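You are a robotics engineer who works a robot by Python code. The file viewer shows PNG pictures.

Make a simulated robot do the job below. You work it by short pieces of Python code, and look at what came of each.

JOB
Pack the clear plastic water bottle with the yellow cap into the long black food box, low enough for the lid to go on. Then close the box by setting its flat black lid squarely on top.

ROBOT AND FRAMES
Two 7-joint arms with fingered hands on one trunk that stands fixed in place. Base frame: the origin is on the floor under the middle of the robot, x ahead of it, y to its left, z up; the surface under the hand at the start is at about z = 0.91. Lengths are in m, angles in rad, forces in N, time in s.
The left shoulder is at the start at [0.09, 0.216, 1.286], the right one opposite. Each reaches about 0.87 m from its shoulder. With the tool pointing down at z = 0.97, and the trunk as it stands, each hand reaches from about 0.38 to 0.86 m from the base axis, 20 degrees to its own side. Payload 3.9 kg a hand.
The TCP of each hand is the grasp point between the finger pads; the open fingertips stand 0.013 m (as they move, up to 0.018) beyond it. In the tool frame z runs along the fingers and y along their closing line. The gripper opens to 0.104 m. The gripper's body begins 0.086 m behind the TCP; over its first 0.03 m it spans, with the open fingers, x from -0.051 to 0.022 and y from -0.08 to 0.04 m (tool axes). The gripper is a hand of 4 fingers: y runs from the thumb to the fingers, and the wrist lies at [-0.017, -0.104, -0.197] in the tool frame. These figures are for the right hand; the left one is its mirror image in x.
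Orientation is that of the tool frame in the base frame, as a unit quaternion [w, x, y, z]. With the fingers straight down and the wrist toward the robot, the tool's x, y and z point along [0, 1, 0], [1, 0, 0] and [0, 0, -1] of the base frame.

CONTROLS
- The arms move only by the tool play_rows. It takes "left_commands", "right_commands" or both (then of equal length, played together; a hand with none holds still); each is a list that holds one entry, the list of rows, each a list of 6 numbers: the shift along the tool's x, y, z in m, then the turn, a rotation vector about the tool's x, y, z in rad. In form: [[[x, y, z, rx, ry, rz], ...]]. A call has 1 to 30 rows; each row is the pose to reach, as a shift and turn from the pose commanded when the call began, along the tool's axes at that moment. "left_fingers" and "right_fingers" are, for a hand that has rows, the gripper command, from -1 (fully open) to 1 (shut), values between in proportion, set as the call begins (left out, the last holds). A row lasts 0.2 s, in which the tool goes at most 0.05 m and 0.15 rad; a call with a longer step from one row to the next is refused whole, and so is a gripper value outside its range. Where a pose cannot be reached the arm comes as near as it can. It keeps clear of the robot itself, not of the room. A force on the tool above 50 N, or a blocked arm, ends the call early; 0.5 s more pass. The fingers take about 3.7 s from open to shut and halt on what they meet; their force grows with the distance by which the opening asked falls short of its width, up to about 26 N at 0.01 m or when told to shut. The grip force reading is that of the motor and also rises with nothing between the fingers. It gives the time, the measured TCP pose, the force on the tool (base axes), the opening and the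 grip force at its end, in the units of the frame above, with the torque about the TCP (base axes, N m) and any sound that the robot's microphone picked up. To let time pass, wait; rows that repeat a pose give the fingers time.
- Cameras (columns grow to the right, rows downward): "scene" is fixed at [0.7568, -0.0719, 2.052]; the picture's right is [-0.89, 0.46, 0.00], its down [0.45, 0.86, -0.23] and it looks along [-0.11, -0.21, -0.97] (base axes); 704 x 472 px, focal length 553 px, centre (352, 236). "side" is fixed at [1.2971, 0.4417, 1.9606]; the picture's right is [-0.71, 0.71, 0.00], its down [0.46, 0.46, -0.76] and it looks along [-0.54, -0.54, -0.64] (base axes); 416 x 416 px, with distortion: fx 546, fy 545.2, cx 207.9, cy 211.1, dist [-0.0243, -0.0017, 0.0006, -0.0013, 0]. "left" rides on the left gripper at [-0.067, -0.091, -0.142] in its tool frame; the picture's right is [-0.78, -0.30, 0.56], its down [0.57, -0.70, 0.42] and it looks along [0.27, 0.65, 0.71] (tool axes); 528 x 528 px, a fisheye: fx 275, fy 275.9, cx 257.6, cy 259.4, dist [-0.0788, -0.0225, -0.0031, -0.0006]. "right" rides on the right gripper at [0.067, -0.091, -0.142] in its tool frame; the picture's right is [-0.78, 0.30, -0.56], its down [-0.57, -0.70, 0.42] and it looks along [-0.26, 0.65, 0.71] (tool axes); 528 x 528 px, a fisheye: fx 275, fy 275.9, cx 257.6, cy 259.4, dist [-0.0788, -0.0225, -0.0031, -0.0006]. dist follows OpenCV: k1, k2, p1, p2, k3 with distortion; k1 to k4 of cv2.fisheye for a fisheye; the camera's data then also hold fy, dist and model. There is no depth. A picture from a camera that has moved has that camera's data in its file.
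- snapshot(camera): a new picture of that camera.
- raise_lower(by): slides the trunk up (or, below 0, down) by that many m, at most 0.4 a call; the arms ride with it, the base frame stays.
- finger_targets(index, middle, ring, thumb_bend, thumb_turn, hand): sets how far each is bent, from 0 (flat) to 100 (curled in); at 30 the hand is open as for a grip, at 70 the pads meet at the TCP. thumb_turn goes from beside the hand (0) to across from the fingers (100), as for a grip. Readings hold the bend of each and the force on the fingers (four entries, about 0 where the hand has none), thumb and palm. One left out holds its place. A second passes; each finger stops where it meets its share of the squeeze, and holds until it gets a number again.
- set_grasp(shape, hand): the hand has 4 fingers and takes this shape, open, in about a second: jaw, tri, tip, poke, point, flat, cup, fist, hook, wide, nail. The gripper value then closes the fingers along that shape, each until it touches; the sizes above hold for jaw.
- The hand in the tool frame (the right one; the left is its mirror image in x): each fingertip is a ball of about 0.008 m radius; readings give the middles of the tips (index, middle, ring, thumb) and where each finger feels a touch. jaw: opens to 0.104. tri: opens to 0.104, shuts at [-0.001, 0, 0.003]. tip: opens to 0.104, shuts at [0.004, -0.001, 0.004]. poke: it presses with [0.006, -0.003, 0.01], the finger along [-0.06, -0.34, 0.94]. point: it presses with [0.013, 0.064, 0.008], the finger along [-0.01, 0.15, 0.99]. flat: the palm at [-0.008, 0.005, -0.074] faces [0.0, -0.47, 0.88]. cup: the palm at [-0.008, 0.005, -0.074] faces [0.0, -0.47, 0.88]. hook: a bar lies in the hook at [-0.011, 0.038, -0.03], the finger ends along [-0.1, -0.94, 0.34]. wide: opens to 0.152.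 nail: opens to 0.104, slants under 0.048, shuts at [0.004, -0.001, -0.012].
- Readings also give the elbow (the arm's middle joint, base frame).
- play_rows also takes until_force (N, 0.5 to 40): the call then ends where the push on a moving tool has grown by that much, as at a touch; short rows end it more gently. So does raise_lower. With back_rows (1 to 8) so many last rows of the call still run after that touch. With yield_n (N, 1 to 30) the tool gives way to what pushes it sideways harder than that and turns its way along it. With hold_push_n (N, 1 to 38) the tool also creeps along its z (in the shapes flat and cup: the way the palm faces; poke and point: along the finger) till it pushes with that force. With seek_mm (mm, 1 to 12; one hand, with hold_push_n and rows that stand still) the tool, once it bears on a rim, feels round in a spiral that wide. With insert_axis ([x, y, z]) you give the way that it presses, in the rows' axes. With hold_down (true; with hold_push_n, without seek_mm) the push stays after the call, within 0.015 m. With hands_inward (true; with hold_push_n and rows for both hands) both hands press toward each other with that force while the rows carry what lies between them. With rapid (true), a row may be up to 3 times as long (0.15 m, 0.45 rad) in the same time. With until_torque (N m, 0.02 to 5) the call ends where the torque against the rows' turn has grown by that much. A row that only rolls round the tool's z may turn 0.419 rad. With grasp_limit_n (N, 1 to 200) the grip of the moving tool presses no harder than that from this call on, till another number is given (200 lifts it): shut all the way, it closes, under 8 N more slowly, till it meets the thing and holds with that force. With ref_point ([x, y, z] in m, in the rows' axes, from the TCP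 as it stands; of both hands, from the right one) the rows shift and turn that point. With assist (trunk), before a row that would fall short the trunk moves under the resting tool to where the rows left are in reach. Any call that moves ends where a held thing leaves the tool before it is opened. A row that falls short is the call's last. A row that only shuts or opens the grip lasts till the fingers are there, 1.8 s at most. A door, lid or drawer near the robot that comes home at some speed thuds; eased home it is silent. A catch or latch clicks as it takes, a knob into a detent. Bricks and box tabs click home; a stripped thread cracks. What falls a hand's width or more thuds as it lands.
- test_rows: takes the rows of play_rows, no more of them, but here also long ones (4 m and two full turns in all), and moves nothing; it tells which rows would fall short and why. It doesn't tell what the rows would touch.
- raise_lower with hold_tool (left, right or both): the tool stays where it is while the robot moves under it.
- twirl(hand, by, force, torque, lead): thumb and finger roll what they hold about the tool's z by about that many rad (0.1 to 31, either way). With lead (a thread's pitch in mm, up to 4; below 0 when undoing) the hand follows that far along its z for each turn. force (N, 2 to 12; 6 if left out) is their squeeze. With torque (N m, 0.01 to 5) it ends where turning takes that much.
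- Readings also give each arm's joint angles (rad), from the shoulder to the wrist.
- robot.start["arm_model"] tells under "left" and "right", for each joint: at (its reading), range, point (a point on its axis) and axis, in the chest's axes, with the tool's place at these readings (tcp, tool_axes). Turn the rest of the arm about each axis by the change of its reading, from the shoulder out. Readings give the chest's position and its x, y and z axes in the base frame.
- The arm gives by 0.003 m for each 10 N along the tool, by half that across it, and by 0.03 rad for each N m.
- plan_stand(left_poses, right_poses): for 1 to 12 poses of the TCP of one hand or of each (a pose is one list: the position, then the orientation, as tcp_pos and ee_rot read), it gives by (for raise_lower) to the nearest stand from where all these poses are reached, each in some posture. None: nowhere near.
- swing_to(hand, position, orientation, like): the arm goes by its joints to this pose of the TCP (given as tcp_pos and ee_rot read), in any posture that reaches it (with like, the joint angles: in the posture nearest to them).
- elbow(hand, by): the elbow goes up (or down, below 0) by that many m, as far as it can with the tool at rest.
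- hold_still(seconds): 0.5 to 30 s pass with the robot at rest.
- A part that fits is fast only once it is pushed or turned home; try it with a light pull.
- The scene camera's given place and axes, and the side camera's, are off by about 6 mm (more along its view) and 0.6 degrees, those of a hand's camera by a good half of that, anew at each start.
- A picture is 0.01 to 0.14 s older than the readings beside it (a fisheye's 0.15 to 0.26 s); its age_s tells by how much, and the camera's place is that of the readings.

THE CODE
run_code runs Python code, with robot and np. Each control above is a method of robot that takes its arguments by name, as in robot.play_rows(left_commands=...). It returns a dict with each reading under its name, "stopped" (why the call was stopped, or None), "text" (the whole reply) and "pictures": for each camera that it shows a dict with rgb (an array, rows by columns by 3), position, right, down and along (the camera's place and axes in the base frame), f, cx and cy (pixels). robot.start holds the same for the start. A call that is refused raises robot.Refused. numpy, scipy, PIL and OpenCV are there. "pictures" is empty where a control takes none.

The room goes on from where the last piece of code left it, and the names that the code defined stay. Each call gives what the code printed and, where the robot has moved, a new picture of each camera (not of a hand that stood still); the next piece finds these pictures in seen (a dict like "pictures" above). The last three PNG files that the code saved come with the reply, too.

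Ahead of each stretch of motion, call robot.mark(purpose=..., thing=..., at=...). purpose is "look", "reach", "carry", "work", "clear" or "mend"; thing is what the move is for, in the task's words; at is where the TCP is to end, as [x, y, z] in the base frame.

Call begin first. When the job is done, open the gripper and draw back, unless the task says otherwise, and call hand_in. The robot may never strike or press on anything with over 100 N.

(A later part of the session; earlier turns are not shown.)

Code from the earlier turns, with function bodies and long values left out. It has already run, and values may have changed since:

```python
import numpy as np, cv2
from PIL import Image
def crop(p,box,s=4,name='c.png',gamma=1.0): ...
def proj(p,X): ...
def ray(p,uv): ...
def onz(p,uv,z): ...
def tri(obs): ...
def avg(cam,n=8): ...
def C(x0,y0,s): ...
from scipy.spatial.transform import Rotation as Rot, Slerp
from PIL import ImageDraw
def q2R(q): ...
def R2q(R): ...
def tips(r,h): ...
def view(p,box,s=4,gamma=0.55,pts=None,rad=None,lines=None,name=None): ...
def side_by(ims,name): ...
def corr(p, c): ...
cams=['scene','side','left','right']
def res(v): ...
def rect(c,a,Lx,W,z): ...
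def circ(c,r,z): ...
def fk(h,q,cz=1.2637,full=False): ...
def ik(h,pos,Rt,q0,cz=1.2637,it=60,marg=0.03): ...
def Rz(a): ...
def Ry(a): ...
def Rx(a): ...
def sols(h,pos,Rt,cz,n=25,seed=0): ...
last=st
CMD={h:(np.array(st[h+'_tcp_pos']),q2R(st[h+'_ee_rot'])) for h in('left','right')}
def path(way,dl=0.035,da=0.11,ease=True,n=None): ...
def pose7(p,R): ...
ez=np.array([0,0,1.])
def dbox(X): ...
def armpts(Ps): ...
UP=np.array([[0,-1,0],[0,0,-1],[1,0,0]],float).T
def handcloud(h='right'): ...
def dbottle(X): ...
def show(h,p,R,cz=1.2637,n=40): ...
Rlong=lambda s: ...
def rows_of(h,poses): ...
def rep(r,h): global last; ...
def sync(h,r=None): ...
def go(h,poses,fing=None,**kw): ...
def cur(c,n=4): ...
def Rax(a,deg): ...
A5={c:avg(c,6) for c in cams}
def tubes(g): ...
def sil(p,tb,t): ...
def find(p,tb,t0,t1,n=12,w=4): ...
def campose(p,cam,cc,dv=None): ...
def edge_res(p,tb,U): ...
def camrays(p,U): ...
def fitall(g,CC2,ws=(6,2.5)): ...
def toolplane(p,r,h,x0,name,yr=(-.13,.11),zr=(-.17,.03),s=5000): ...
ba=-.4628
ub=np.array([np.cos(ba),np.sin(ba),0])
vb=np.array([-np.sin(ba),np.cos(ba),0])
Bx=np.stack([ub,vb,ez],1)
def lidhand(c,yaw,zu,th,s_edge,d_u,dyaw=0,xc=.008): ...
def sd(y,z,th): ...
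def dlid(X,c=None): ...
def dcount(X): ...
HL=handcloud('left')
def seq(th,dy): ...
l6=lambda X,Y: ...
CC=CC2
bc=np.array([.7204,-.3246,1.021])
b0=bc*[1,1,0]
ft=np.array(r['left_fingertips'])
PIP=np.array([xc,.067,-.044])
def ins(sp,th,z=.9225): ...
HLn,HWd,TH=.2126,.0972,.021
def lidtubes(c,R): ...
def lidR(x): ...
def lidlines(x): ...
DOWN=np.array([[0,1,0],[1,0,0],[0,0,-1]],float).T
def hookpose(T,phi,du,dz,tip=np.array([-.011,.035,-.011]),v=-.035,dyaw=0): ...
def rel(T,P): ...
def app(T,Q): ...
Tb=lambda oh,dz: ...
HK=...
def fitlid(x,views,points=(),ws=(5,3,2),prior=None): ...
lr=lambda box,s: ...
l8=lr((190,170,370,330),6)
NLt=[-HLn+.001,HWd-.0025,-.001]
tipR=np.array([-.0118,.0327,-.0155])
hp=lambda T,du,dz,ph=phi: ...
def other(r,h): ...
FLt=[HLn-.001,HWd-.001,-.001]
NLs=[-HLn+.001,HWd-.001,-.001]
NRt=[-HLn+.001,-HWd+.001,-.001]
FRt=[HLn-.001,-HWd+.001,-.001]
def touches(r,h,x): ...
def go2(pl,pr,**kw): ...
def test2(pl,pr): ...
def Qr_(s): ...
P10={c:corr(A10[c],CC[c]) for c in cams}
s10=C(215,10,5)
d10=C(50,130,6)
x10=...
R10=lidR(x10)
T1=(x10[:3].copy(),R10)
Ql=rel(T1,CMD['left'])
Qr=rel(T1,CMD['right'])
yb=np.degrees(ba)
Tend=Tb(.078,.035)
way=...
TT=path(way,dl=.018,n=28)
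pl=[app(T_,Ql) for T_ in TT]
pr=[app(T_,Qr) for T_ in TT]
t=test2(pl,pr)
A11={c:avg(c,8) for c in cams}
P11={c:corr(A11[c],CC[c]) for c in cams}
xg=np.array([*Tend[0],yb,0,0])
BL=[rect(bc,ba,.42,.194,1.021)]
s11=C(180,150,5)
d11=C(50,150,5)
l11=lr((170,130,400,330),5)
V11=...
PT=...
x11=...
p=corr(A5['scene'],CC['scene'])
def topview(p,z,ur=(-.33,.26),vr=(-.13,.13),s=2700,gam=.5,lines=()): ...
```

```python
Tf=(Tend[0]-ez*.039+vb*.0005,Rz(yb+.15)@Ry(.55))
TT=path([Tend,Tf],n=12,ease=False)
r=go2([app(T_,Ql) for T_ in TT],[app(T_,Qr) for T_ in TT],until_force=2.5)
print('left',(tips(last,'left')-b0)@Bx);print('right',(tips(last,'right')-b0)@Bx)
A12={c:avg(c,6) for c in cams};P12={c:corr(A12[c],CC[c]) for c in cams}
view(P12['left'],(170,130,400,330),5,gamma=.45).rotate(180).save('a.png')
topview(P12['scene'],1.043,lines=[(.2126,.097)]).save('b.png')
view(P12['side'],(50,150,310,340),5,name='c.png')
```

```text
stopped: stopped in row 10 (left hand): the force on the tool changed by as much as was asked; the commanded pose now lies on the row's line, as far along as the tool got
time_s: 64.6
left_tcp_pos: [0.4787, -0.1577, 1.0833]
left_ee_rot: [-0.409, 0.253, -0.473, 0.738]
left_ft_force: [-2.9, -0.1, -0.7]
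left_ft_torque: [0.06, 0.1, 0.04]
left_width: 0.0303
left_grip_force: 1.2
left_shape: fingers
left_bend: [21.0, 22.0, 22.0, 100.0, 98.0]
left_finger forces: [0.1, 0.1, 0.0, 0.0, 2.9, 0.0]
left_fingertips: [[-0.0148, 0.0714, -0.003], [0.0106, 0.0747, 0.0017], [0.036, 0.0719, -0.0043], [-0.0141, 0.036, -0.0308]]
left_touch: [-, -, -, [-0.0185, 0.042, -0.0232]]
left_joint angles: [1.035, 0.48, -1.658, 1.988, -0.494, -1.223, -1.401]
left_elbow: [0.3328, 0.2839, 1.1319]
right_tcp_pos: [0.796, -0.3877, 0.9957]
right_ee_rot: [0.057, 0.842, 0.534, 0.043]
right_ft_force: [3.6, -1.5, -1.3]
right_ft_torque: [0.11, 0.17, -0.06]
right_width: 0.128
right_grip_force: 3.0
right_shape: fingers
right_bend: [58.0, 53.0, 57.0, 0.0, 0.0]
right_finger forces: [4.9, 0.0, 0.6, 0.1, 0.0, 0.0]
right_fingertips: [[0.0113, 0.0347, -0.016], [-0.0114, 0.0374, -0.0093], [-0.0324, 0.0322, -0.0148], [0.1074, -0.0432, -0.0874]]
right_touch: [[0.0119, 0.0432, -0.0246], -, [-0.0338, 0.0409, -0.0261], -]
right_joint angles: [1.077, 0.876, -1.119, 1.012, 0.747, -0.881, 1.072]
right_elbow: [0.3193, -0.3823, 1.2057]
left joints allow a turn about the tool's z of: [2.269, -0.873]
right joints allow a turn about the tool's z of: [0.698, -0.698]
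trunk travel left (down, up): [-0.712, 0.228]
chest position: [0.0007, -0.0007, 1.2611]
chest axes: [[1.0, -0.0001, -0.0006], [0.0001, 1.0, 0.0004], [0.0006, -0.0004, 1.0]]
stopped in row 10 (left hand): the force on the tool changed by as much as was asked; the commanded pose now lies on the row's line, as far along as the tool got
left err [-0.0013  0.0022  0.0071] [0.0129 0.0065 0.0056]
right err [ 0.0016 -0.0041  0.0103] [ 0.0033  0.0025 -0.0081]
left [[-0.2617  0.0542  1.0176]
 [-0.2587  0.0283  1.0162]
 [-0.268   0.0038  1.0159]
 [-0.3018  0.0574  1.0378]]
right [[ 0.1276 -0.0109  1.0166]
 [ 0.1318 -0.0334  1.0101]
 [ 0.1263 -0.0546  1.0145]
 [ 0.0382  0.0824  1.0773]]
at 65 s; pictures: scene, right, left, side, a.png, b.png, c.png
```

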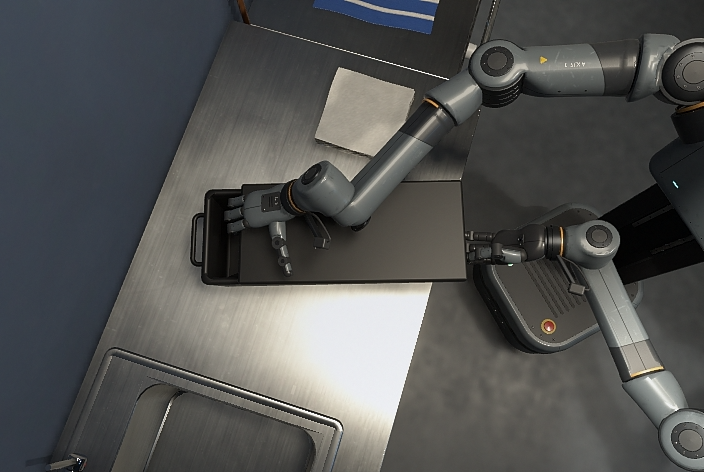

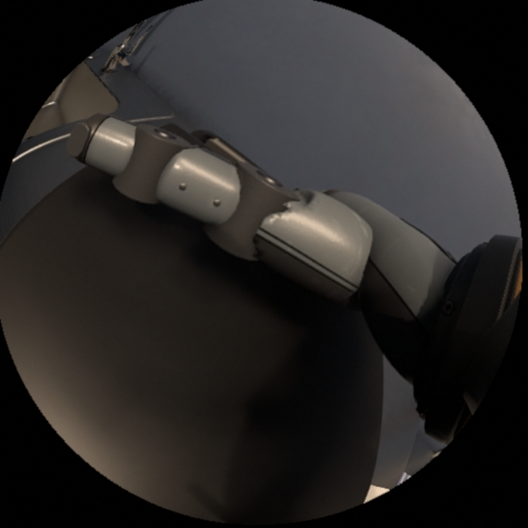

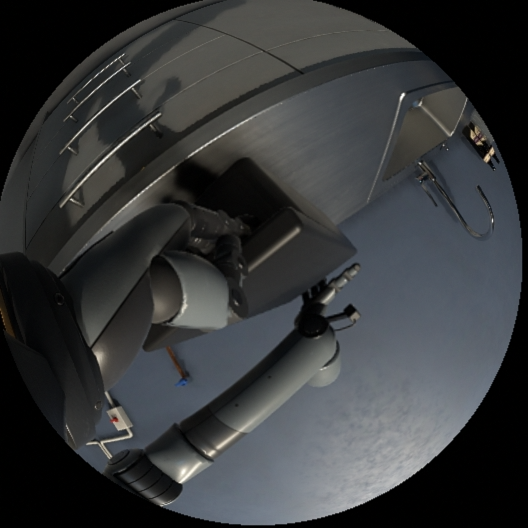

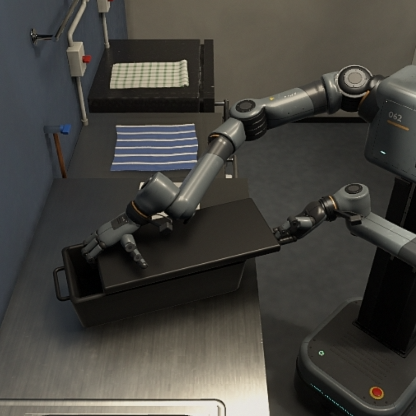

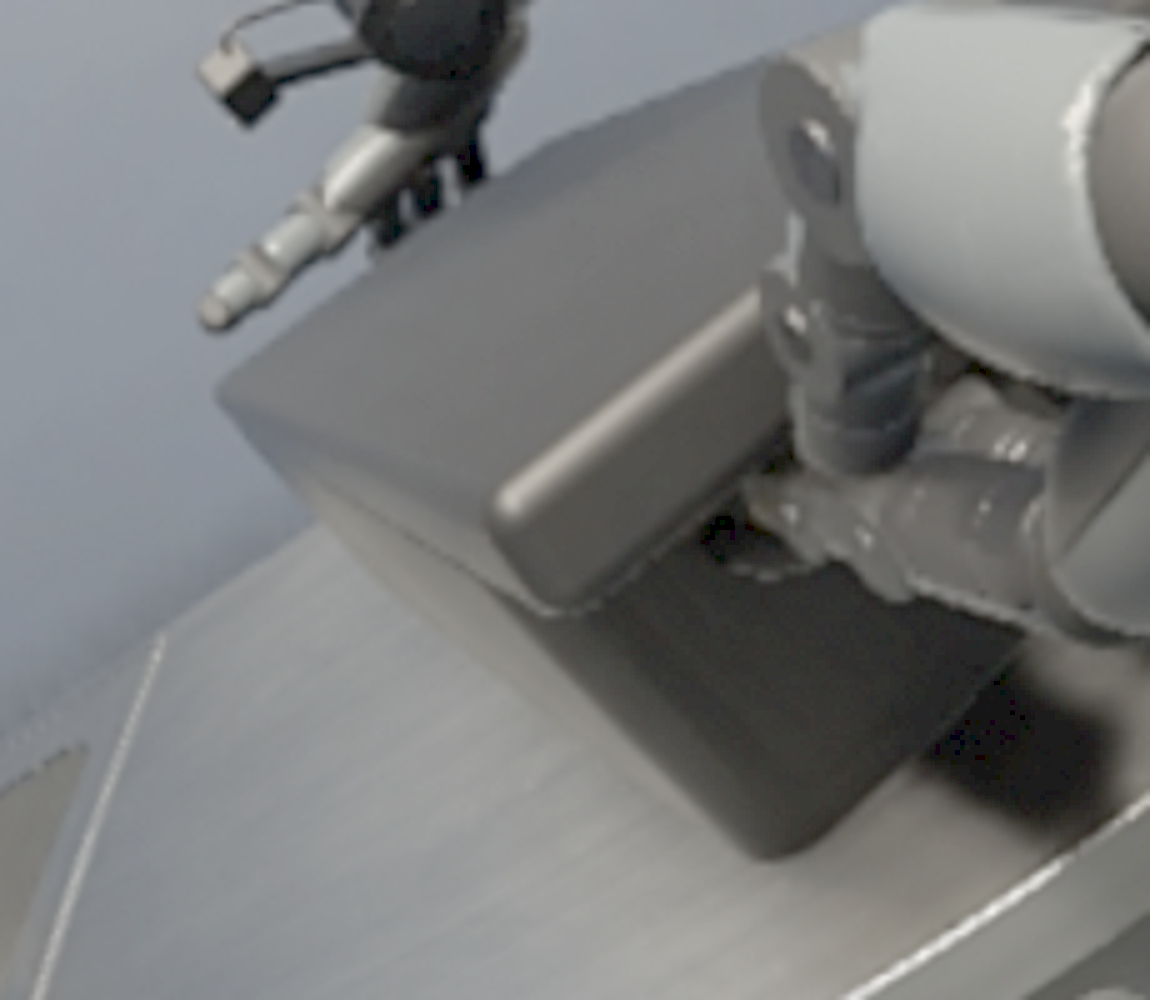

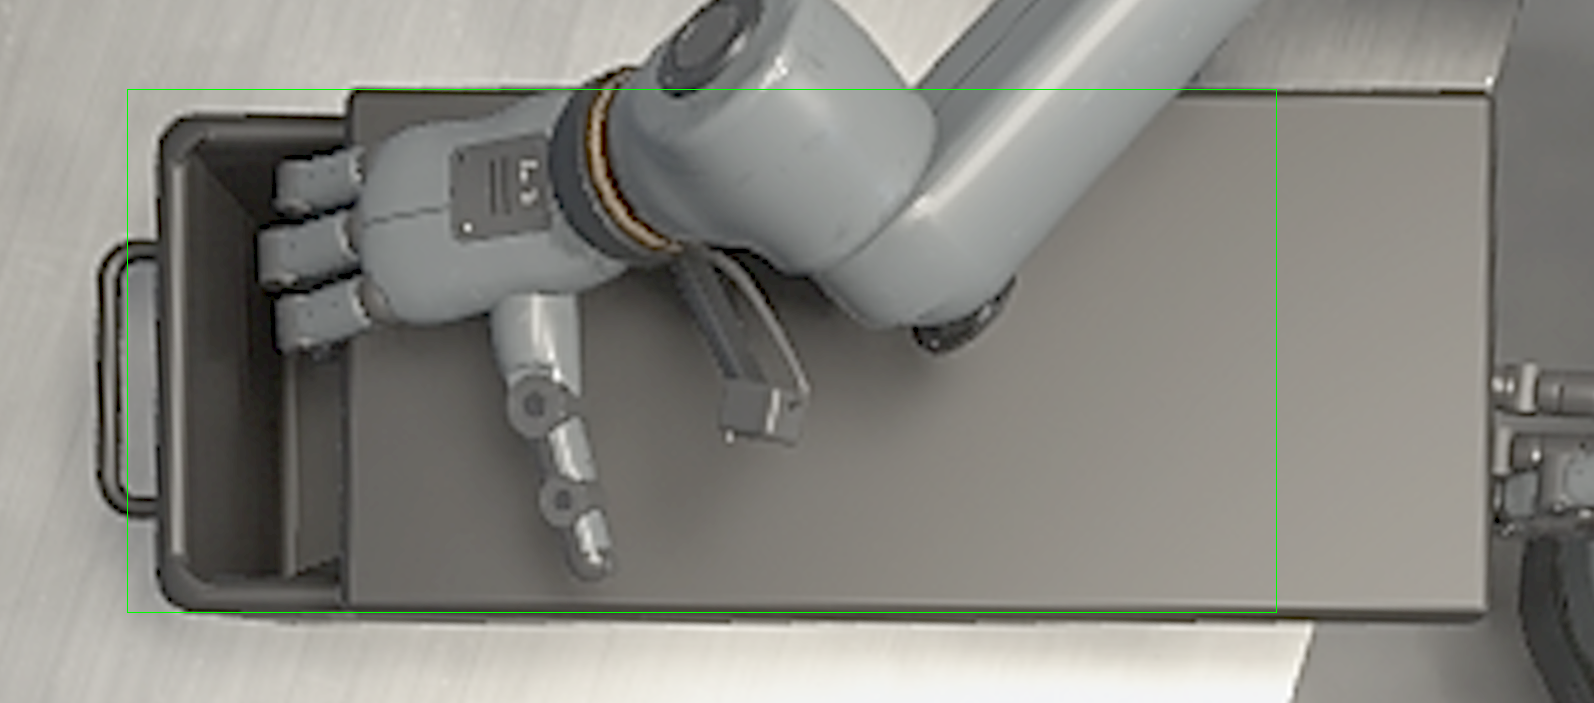

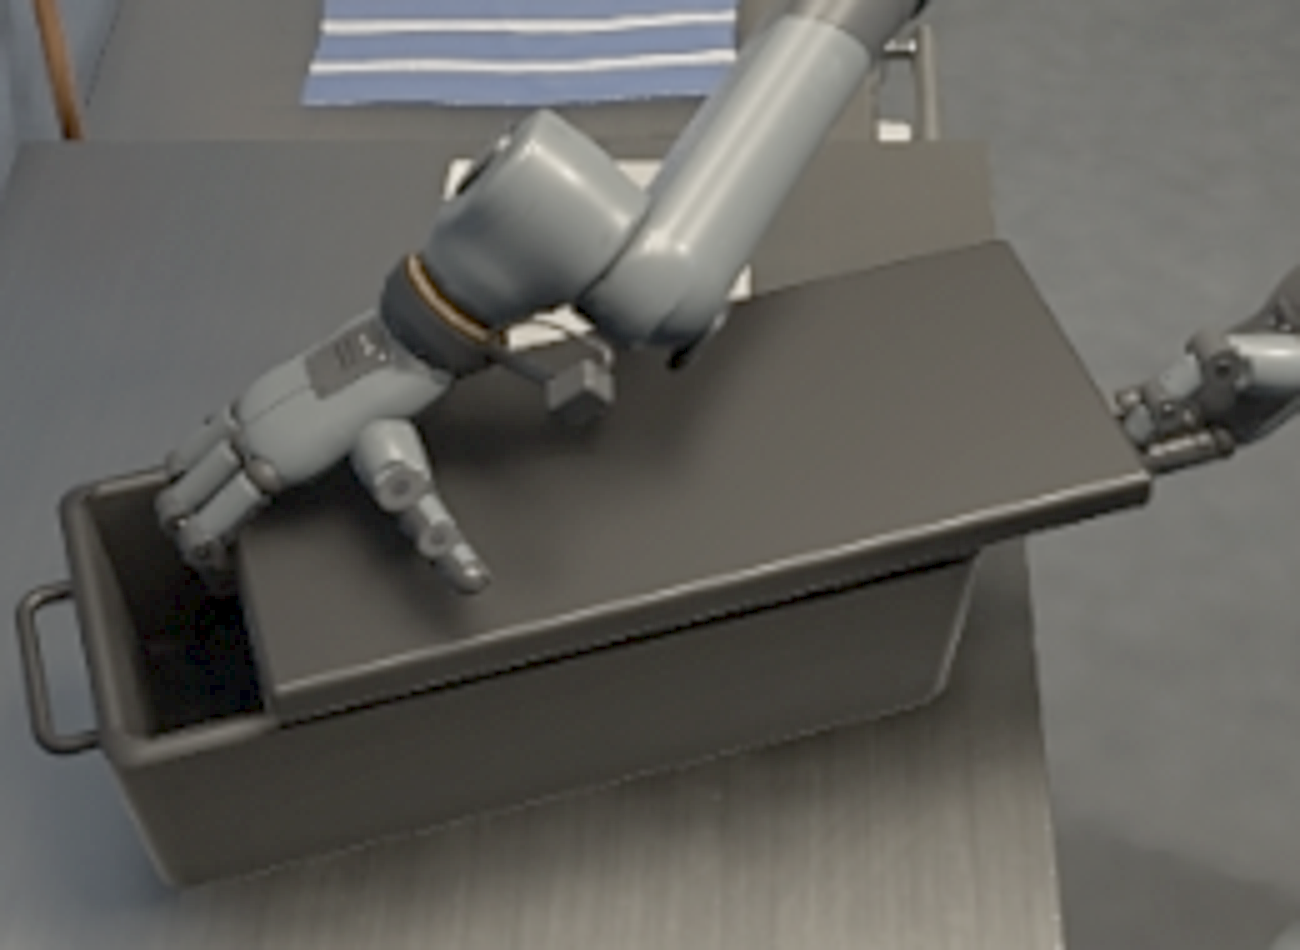

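```python
pr0,Rr0=CMD['right'];pl0,Rl0=CMD['left']
Rpk=Rz(-38)@Ry(-20)@DOWN;ppk=np.array([.55,-.52,1.20])
pr=[(pr0+ub*a_+ez*b_,Rr0) for a_,b_ in[(0,-.002),(.001,-.005),(.005,-.008),(.012,-.009),(.020,-.008),(.025,-.003),(.027,.008),(.027,.025),(.025,.045)]]
pr+=path([pr[-1],(pr0+ub*.008+ez*.085,Rr0),(pr0+np.array([-.09,-.03,.15]),Slerp([0,1],Rot.from_matrix([Rr0,Rpk]))(.4).as_matrix()),(ppk,Rpk)],dl=.03,n=14)[1:]
tipL=np.array([-.0013,.0712,-.0005])
Rpu=Rz(yb-8)@Ry(-23)@UP
push=lambda u,z,v=0:(b0+ub*u+vb*v+ez*z-Rpu@tipL,Rpu)
pl=[(pl0,Rl0)]*3+[(pl0-ub*a_+ez*b_,Rl0) for a_,b_ in[(.003,-.001),(.008,-.005),(.016,-.007),(.026,-.007),(.037,-.007)]]
pl+=path([pl[-1],(pl0-ub*.05-ez*.004-vb*.004,Rl0),push(-.318,1.030,.018),push(-.312,1.0415,0)],dl=.01,n=10)
pl+=[pl[-1]]*(len(pr)-len(pl))
for (p,R),(p2,R2) in zip(pl,pr): print(((p+R@tipL-b0)@Bx).round(4),((p2+R2@tipR-b0)@Bx).round(4))
t=test2(pl+[push(-.218,1.04),push(-.218,1.03)],pr+[pr[-1]]*2);print(t)
if t[0].startswith('every row'):
    robot.mark(purpose='clear',thing='flat black lid on the rim (fingers out from under it)',at=[float(x) for x in ppk])
    r=go2(pl,pr)
    sync('left');sync('right')
    print('left',(tips(last,'left')-b0)@Bx)
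    A13={c:avg(c,6) for c in cams};P13={c:corr(A13[c],CC[c]) for c in cams}
    view(P13['left'],(170,130,400,330),5,gamma=.45).rotate(180).save('a.png')
    topview(P13['scene'],1.046,lines=[(.2126,.097)]).save('b.png')
    view(P13['side'],(50,150,310,340),5,name='c.png')
```

```text
[-0.261   0.0405  1.0186] [ 0.1263 -0.034   1.0135]
[-0.261   0.0405  1.0186] [ 0.1273 -0.034   1.0105]
[-0.261   0.0405  1.0186] [ 0.1313 -0.034   1.0075]
[-0.264   0.0405  1.0176] [ 0.1383 -0.034   1.0065]
[-0.269   0.0405  1.0136] [ 0.1463 -0.034   1.0075]
[-0.277   0.0405  1.0116] [ 0.1513 -0.034   1.0125]
[-0.287   0.0405  1.0116] [ 0.1533 -0.034   1.0235]
[-0.298   0.0405  1.0116] [ 0.1533 -0.034   1.0405]
[-0.3005  0.04    1.0119] [ 0.1513 -0.034   1.0605]
[-0.3056  0.0388  1.0128] [ 0.1396 -0.0329  1.0901]
[-0.3121  0.0357  1.0153] [ 0.1244 -0.0387  1.1152]
[-0.3161  0.0305  1.0198] [ 0.1055 -0.0525  1.135 ]
[-0.3178  0.0246  1.0247] [ 0.0857 -0.0709  1.1501]
[-0.3181  0.0187  1.0295] [ 0.0662 -0.0918  1.1623]
[-0.3169  0.0126  1.0339] [ 0.0477 -0.1141  1.1731]
[-0.3148  0.0066  1.0378] [ 0.0304 -0.1376  1.1831]
[-0.3129  0.0022  1.0403] [ 0.0143 -0.1621  1.1924]
[-0.312   0.      1.0415] [-0.0007 -0.1873  1.2012]
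[-0.312   0.      1.0415] [-0.0148 -0.2131  1.2095]
[-0.312   0.      1.0415] [-0.0284 -0.2393  1.2174]
[-0.312   0.      1.0415] [-0.038  -0.2583  1.223 ]
[-0.312   0.      1.0415] [-0.0427 -0.2675  1.2257]
['every row is in reach']
stopped: None
time_s: 69.5
left_tcp_pos: [0.4194, -0.1729, 1.1086]
left_ee_rot: [-0.386, 0.254, -0.483, 0.744]
left_ft_force: [-0.5, -0.1, -0.1]
left_ft_torque: [0.0, -0.01, -0.02]
left_width: 0.0278
left_grip_force: 0.1
left_shape: fingers
left_bend: [22.0, 22.0, 22.0, 100.0, 100.0]
left_finger forces: [0.1, 0.0, 0.0, 0.0, 0.1, 0.1]
left_fingertips: [[-0.0132, 0.0696, -0.0025], [0.0116, 0.0736, 0.0016], [0.036, 0.0719, -0.0043], [-0.0119, 0.0355, -0.0292]]
left_joint angles: [1.018, 0.419, -1.658, 2.129, -0.457, -1.354, -1.497]
left_elbow: [0.3344, 0.2689, 1.1225]
right_tcp_pos: [0.5479, -0.5166, 1.2001]
right_ee_rot: [0.161, 0.883, 0.435, 0.078]
right_ft_force: [0.2, 0.1, 0.3]
right_ft_torque: [0.03, -0.01, -0.03]
right_width: 0.1271
right_grip_force: 0.1
right_shape: fingers
right_bend: [60.0, 53.0, 58.0, 0.0, 0.0]
right_finger forces: [0.1, 0.1, 0.0, 0.0, 0.1, 0.0]
right_fingertips: [[0.0101, 0.0342, -0.0165], [-0.0114, 0.0374, -0.0093], [-0.0324, 0.0322, -0.0148], [0.1074, -0.0432, -0.0874]]
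right_joint angles: [0.761, 2.133, -0.927, 2.168, 0.836, -0.892, 1.552]
right_elbow: [0.0607, -0.4812, 1.3942]
left joints allow a turn about the tool's z of: [1.92, -2.443]
right joints allow a turn about the tool's z of: [1.92, -0.524]
trunk travel left (down, up): [-0.712, 0.228]
chest position: [-0.0009, 0.0006, 1.2594]
chest axes: [[1.0, 0.0, 0.0], [0.0, 1.0, 0.0002], [0.0, -0.0002, 1.0]]
left err [ 0.0015 -0.002   0.0014] [-0.0128 -0.0095 -0.0079]
right err [-0.0021  0.0034  0.0001] [-0.0083 -0.0069  0.0075]
left [[-0.3096  0.0103  1.0439]
 [-0.3079 -0.015   1.042 ]
 [-0.3175 -0.0383  1.0413]
 [-0.3476  0.0147  1.0643]]
at 70 s; pictures: scene, right, left, side, a.png, b.png, c.png
```

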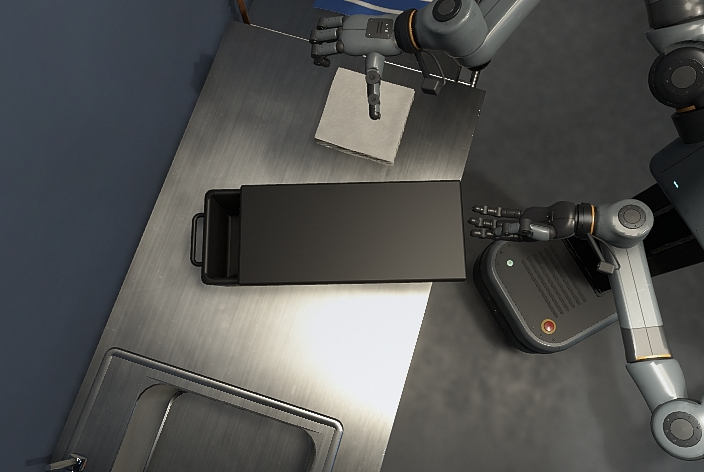

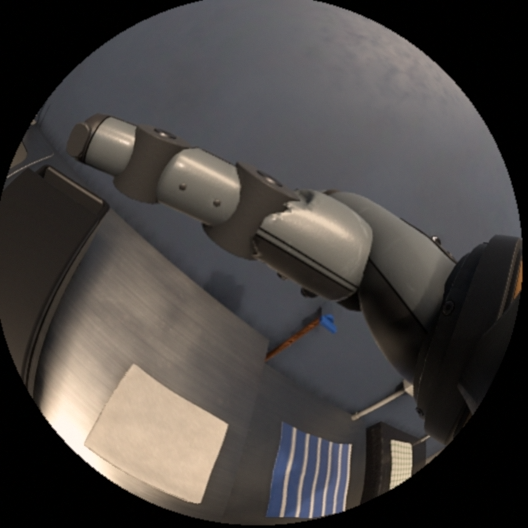

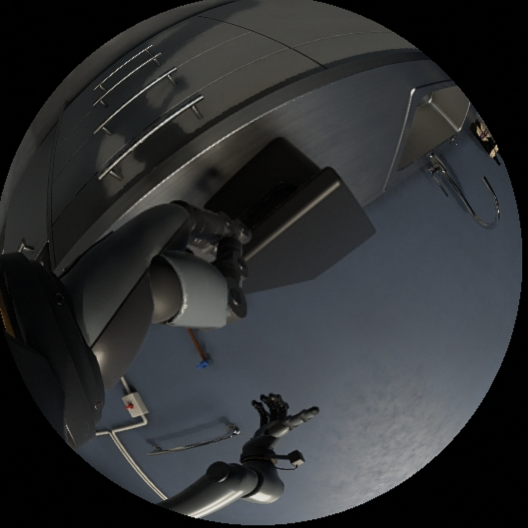

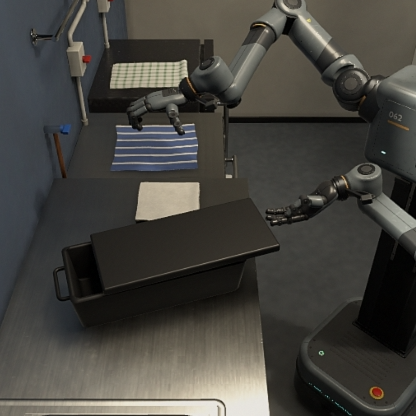

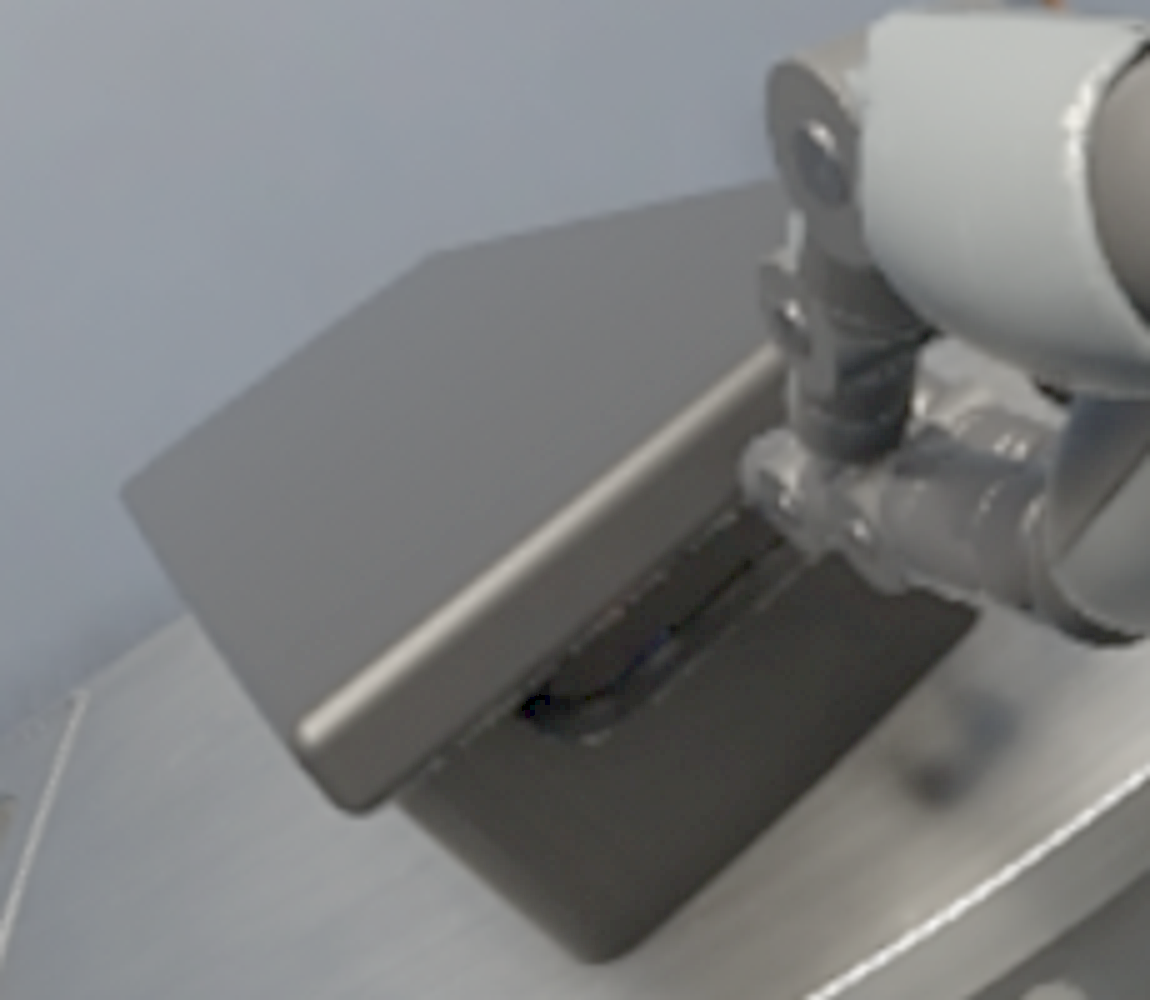

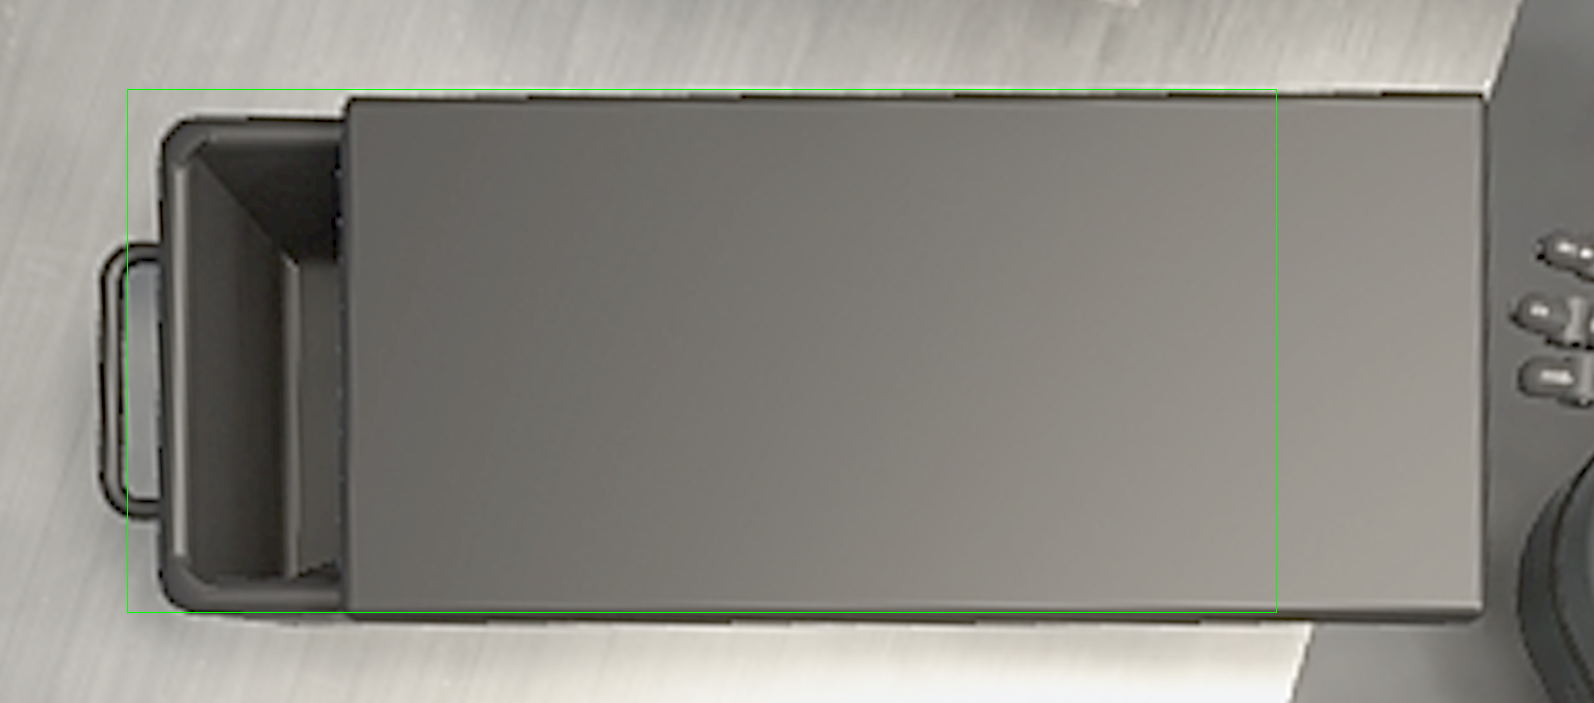

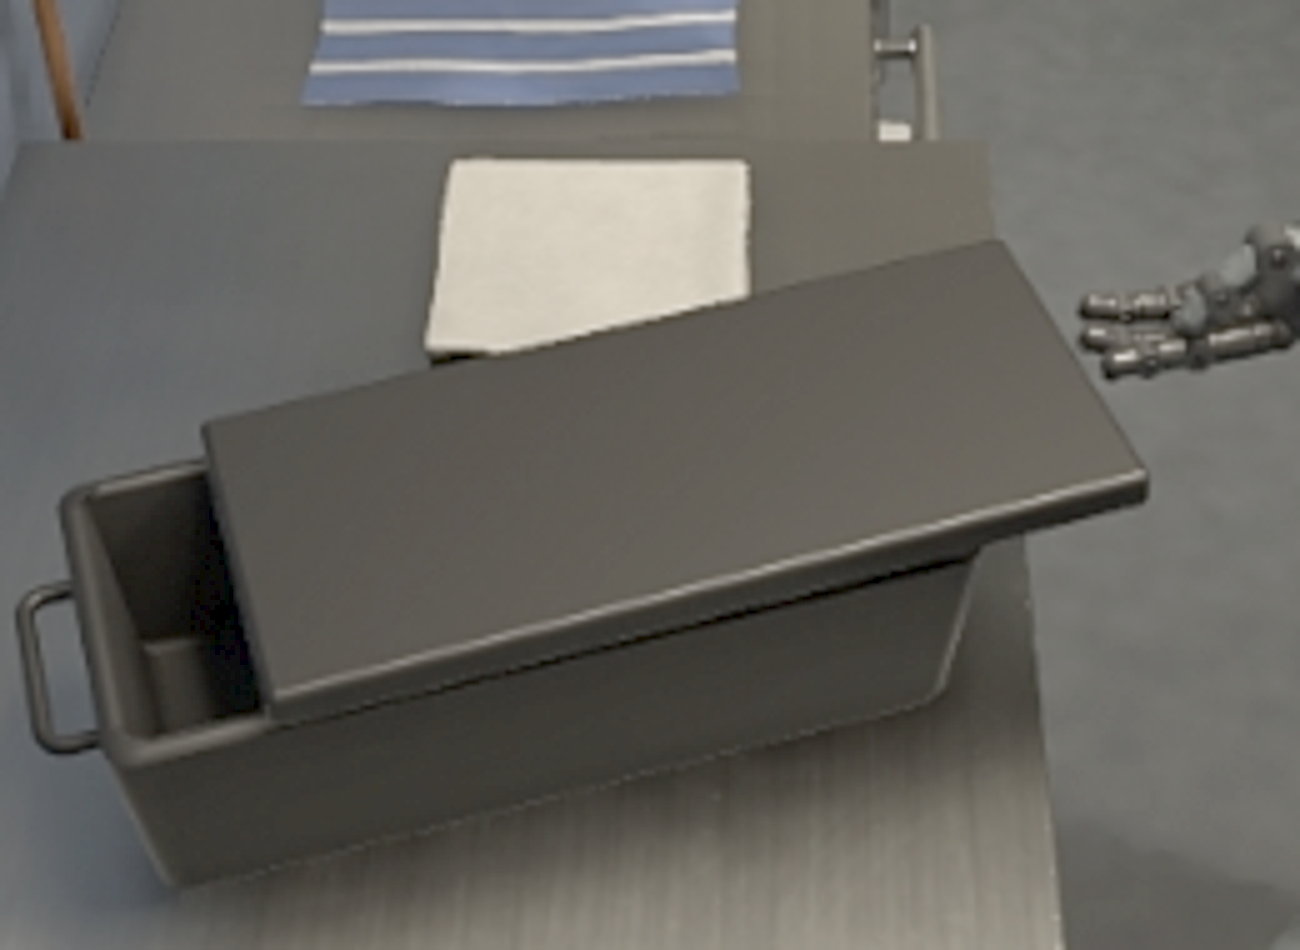

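```python
def fitfull(x,P,ws=(3,2,2),**kw):
    x=fitlid(x,[(P['scene'],[('tN',.03,.25),('tN',.7,.95),('tR',.03,.97),('uL',.02,.14)]),(P['side'],[('tR',.03,.97),('tN',.05,.3),('tN',.7,.95),('uL',.02,.12)]),(P['left'],[('tF',.1,.9),('tR',.6,.95)])],ws=ws,**kw)
    print('near/far end in box frame',[((x[:3]+lidR(x)@np.array([i*HLn,0,0])-b0)@Bx).round(4) for i in(-1,1)]);return x
x13=fitfull([*(b0-ub*.078)[:2],1.047,yb,1.2,0],P13,points=[(P13['side'],FLt,d11(273,697),1),(P13['side'],FRt,d11(201,425),1),(P13['left'],NLt,l11(310,735),1)])
ppu=[push(-.303,1.042,-.001)]+[push(u,z,-.001) for u,z in zip(np.linspace(-.298,-.2185,17),np.linspace(1.0415,1.039,17))]
t=robot.test_rows(left_commands=[rows_of('left',ppu)])['text'];print(t)
if t.startswith('every row'):
    robot.mark(purpose='work',thing='flat black lid (slide it square onto the box)',at=[float(x) for x in ppu[-1][0]])
    r=go('left',ppu,until_force=5.5)
    print('left',(tips(last,'left')-b0)@Bx)
    A14={c:avg(c,6) for c in cams};P14={c:corr(A14[c],CC[c]) for c in cams}
    view(P14['left'],(170,110,400,330),5,gamma=.45).rotate(180).save('a.png')
    topview(P14['scene'],1.043,lines=[(.2126,.097)]).save('b.png')
    view(P14['side'],(50,150,310,340),5,name='c.png')
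```

```text
[  0.6532  -0.2901   1.0484 -26.9962   2.0036   0.1014] [('tN', 4, -1.0), ('tN', 4, -0.5), ('tR', 11, -0.2), ('uL', 4, 0.2), ('tR', 11, 0.6), ('tN', 4, 0.7), ('tN', 4, 1.1), ('uL', 4, -0.5), ('tF', 9, 0.1), ('tR', 4, -1.4)] [-1.5  2.1 -0.3  0.7  0.1  4.1]
near/far end in box frame [array([-0.288 ,  0.0026,  1.0559]), array([ 0.1369, -0.0009,  1.041 ])]
every row is in reach
left fingertips at the last pose, as now bent (base frame): [[0.529, -0.216, 1.04], [0.519, -0.238, 1.038], [0.5, -0.255, 1.038], [0.497, -0.195, 1.06]]
stopped: None
time_s: 73.7
left_tcp_pos: [0.4992, -0.2125, 1.1036]
left_ee_rot: [-0.389, 0.257, -0.488, 0.738]
left_ft_force: [-1.6, 0.9, -0.6]
left_ft_torque: [0.02, 0.05, 0.0]
left_width: 0.0278
left_grip_force: 0.7
left_shape: fingers
left_bend: [22.0, 22.0, 22.0, 100.0, 100.0]
left_finger forces: [0.0, 1.1, 0.0, 0.0, 0.0, 0.1]
left_fingertips: [[-0.0132, 0.0696, -0.0025], [0.0116, 0.0736, 0.0016], [0.036, 0.0719, -0.0043], [-0.0119, 0.0355, -0.0292]]
left_touch: [-, [0.007, 0.0784, 0.0093], -, -]
left_joint angles: [1.091, 0.346, -1.562, 1.862, -0.339, -1.159, -1.487]
left_elbow: [0.3472, 0.2428, 1.1353]
left joints allow a turn about the tool's z of: [2.269, -2.269]
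trunk travel left (down, up): [-0.712, 0.228]
chest position: [-0.0008, 0.0006, 1.2594]
chest axes: [[1.0, 0.0, -0.0001], [0.0, 1.0, 0.0001], [0.0001, -0.0001, 1.0]]
err [-0.002   0.001  -0.0011] [-0.0003 -0.0011  0.0016]
left [[-0.2214  0.0112  1.0386]
 [-0.2196 -0.0141  1.0365]
 [-0.229  -0.0374  1.0357]
 [-0.2592  0.0151  1.0595]]
at 74 s; pictures: scene, left, side, a.png, b.png, c.png
```

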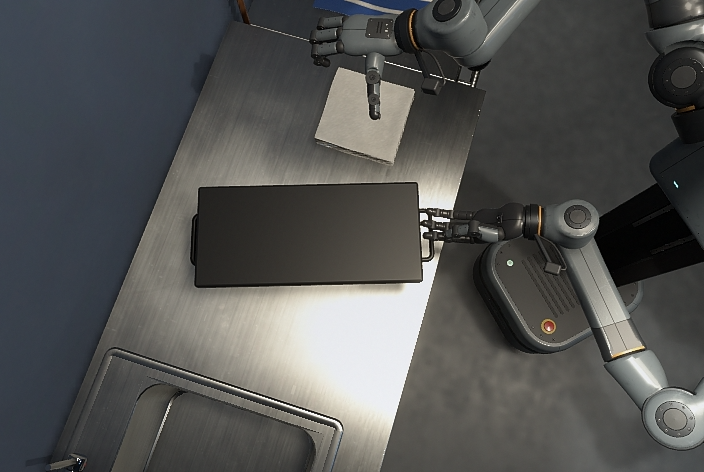

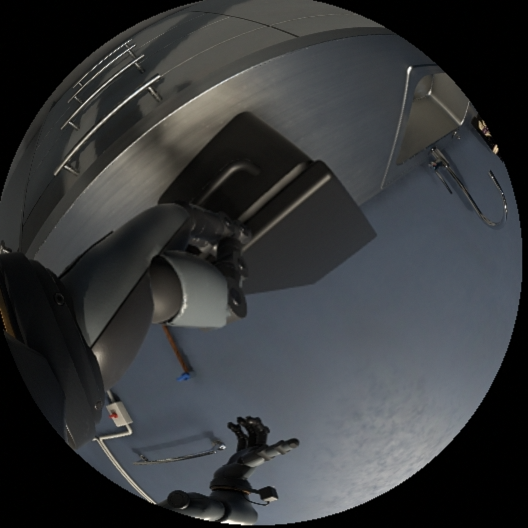

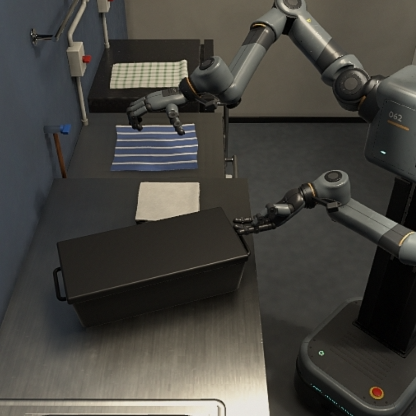

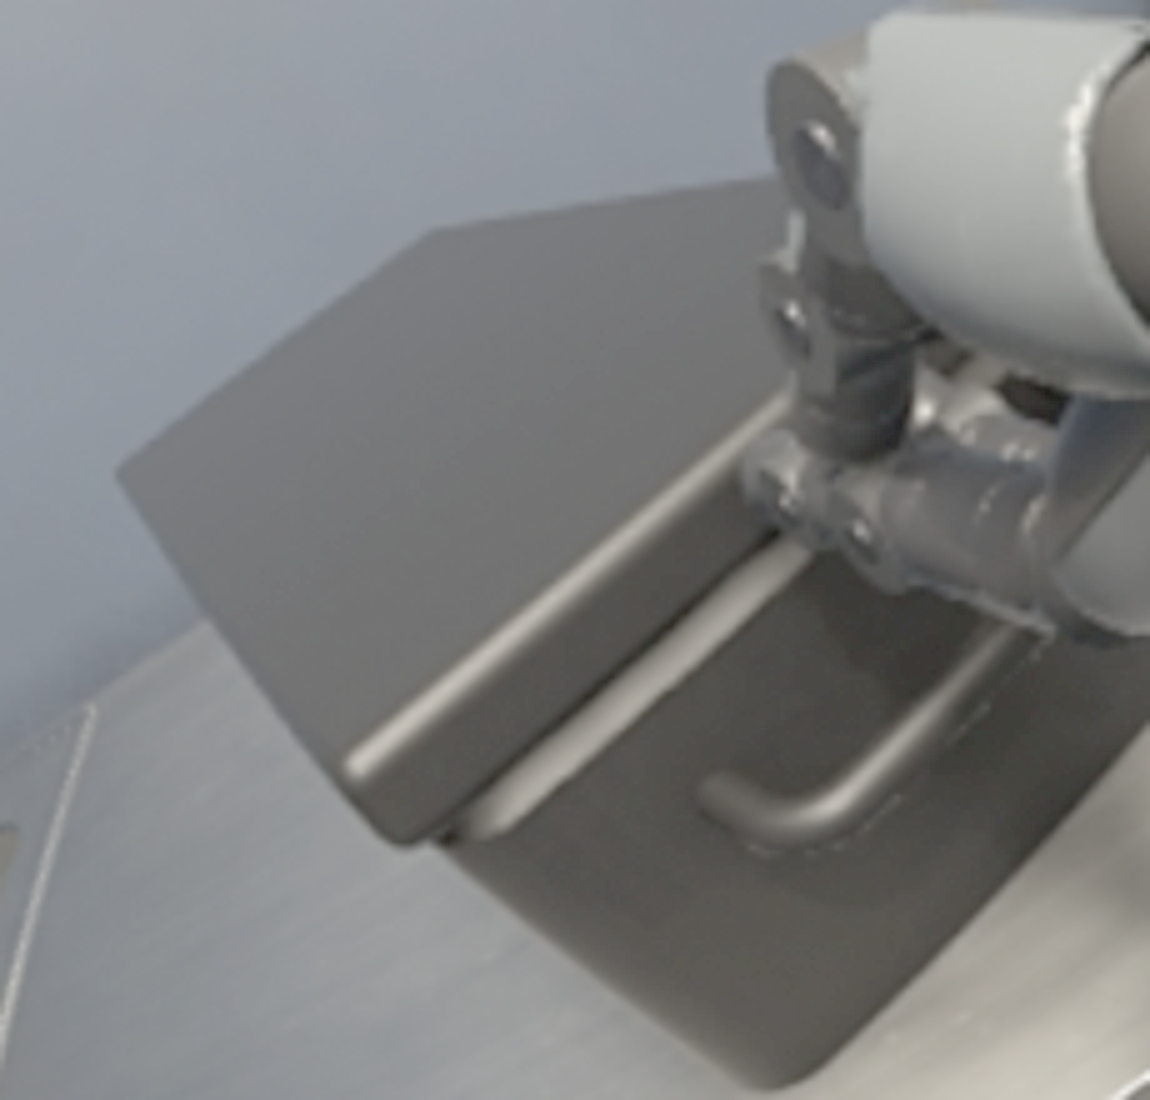

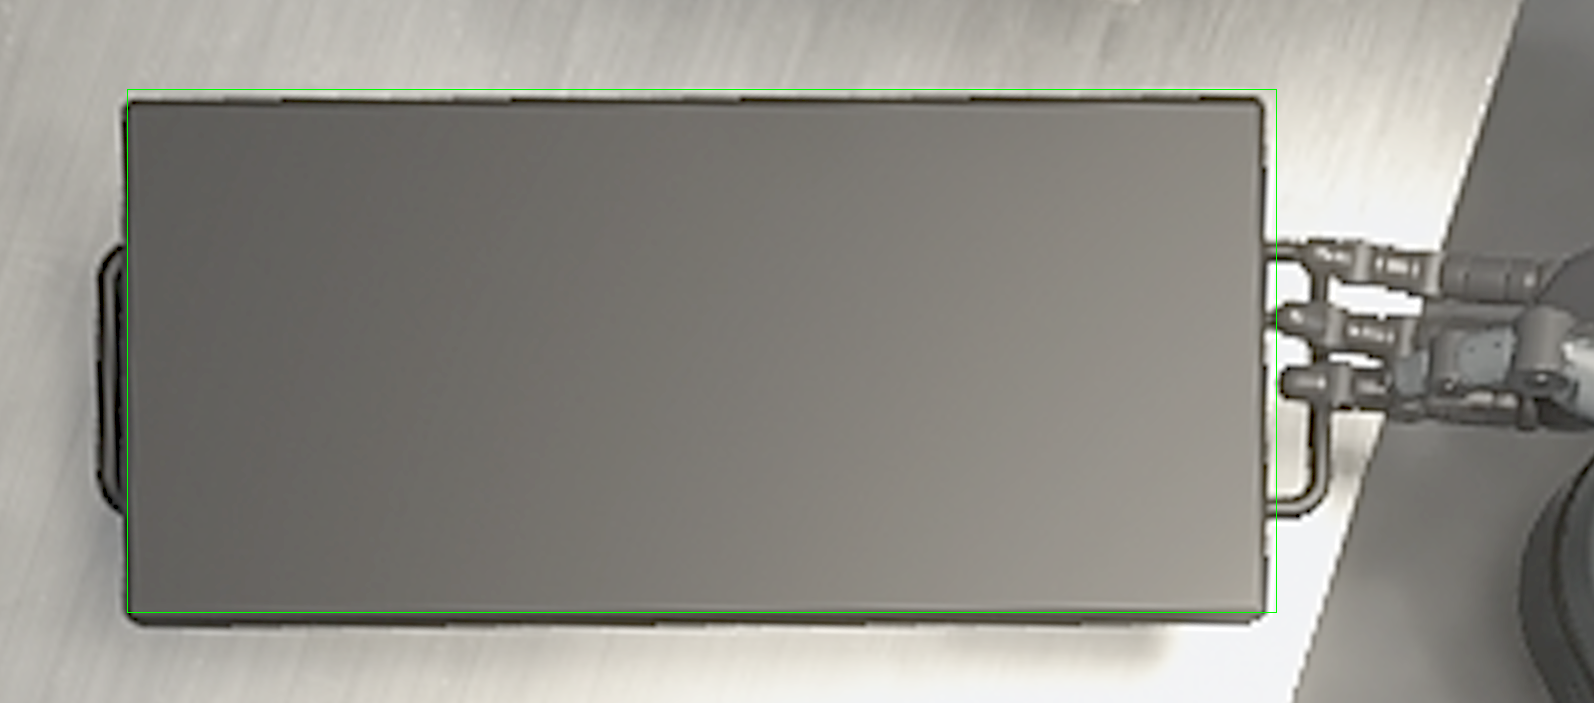

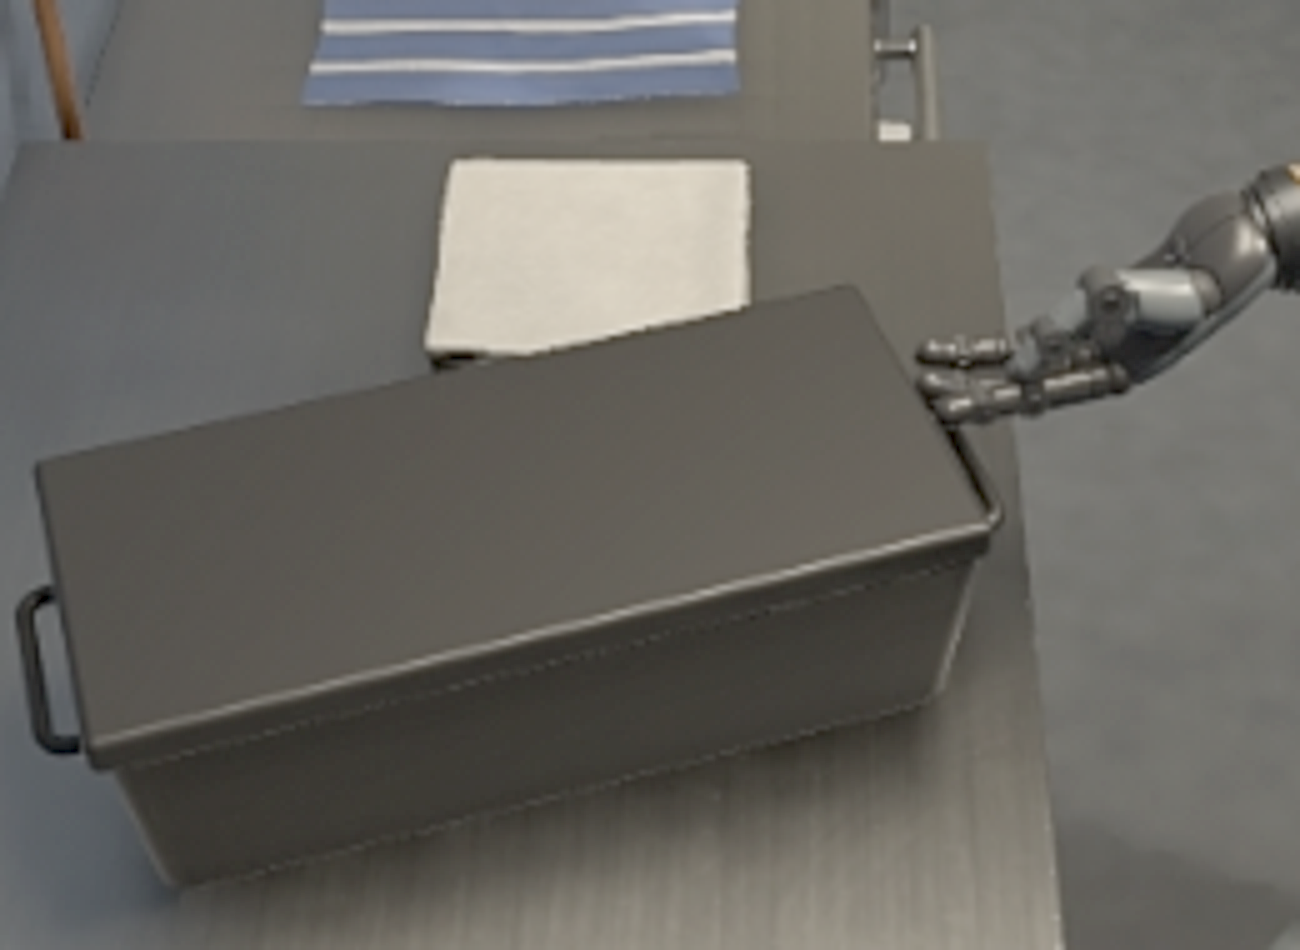

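```python
l14=lr((170,110,400,330),5)
x14=fitfull([*(b0+ub*.003+vb*.002)[:2],1.042,yb,0,0],P14,points=[(P14['side'],FLt,d11(90,745),1),(P14['side'],FRt,d11(36,467),1),(P14['side'],NRt,d11(849,285),1),(P14['side'],NLs,d11(991,528),1),(P14['left'],NLt,l14(358,765),1)])
R14=lidR(x14)
for n,q_ in(('FL',FLt),('FR',FRt),('NL',NLs),('NR',NRt)): print(n,((x14[:3]+R14@np.array(q_)-b0)@Bx))
print(touches(last,'left',x14))
view(P14['right'],(0,130,170,430),4,gamma=.4,name='a.png')
view(P14['left'],(235,140,355,250),9,gamma=.4).rotate(180).save('b.png')
side_by([view(P13['side'],(55,225,265,335),4,gamma=.4),view(P14['side'],(55,225,265,335),4,gamma=.4)],'c.png')
```

```text
[  0.724   -0.3243   1.0438 -26.4953   0.3791   0.083 ] [('tN', 4, -0.2), ('tN', 4, 0.1), ('tR', 11, -0.1), ('uL', 4, 0.0), ('tR', 11, 0.7), ('tN', 4, 0.0), ('tN', 4, 0.4), ('uL', 3, -0.2), ('tF', 9, 0.0), ('tR', 4, -1.1)] [-0.3  1.7  0.2 -0.3  1.4 -0.2  0.2  0.4 -0.2  1.3]
near/far end in box frame [array([-0.2095,  0.0018,  1.0452]), array([0.2157, 0.002 , 1.0424])]
FL [0.2147 0.0982 1.0415]
FR [ 0.2147 -0.0942  1.0412]
NL [-0.2085  0.098   1.0443]
NR [-0.2085 -0.0944  1.044 ]
[None, array([-0.2131, -0.0126, -0.0101]), None, None]
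at 74 s; pictures: a.png, b.png, c.png
```

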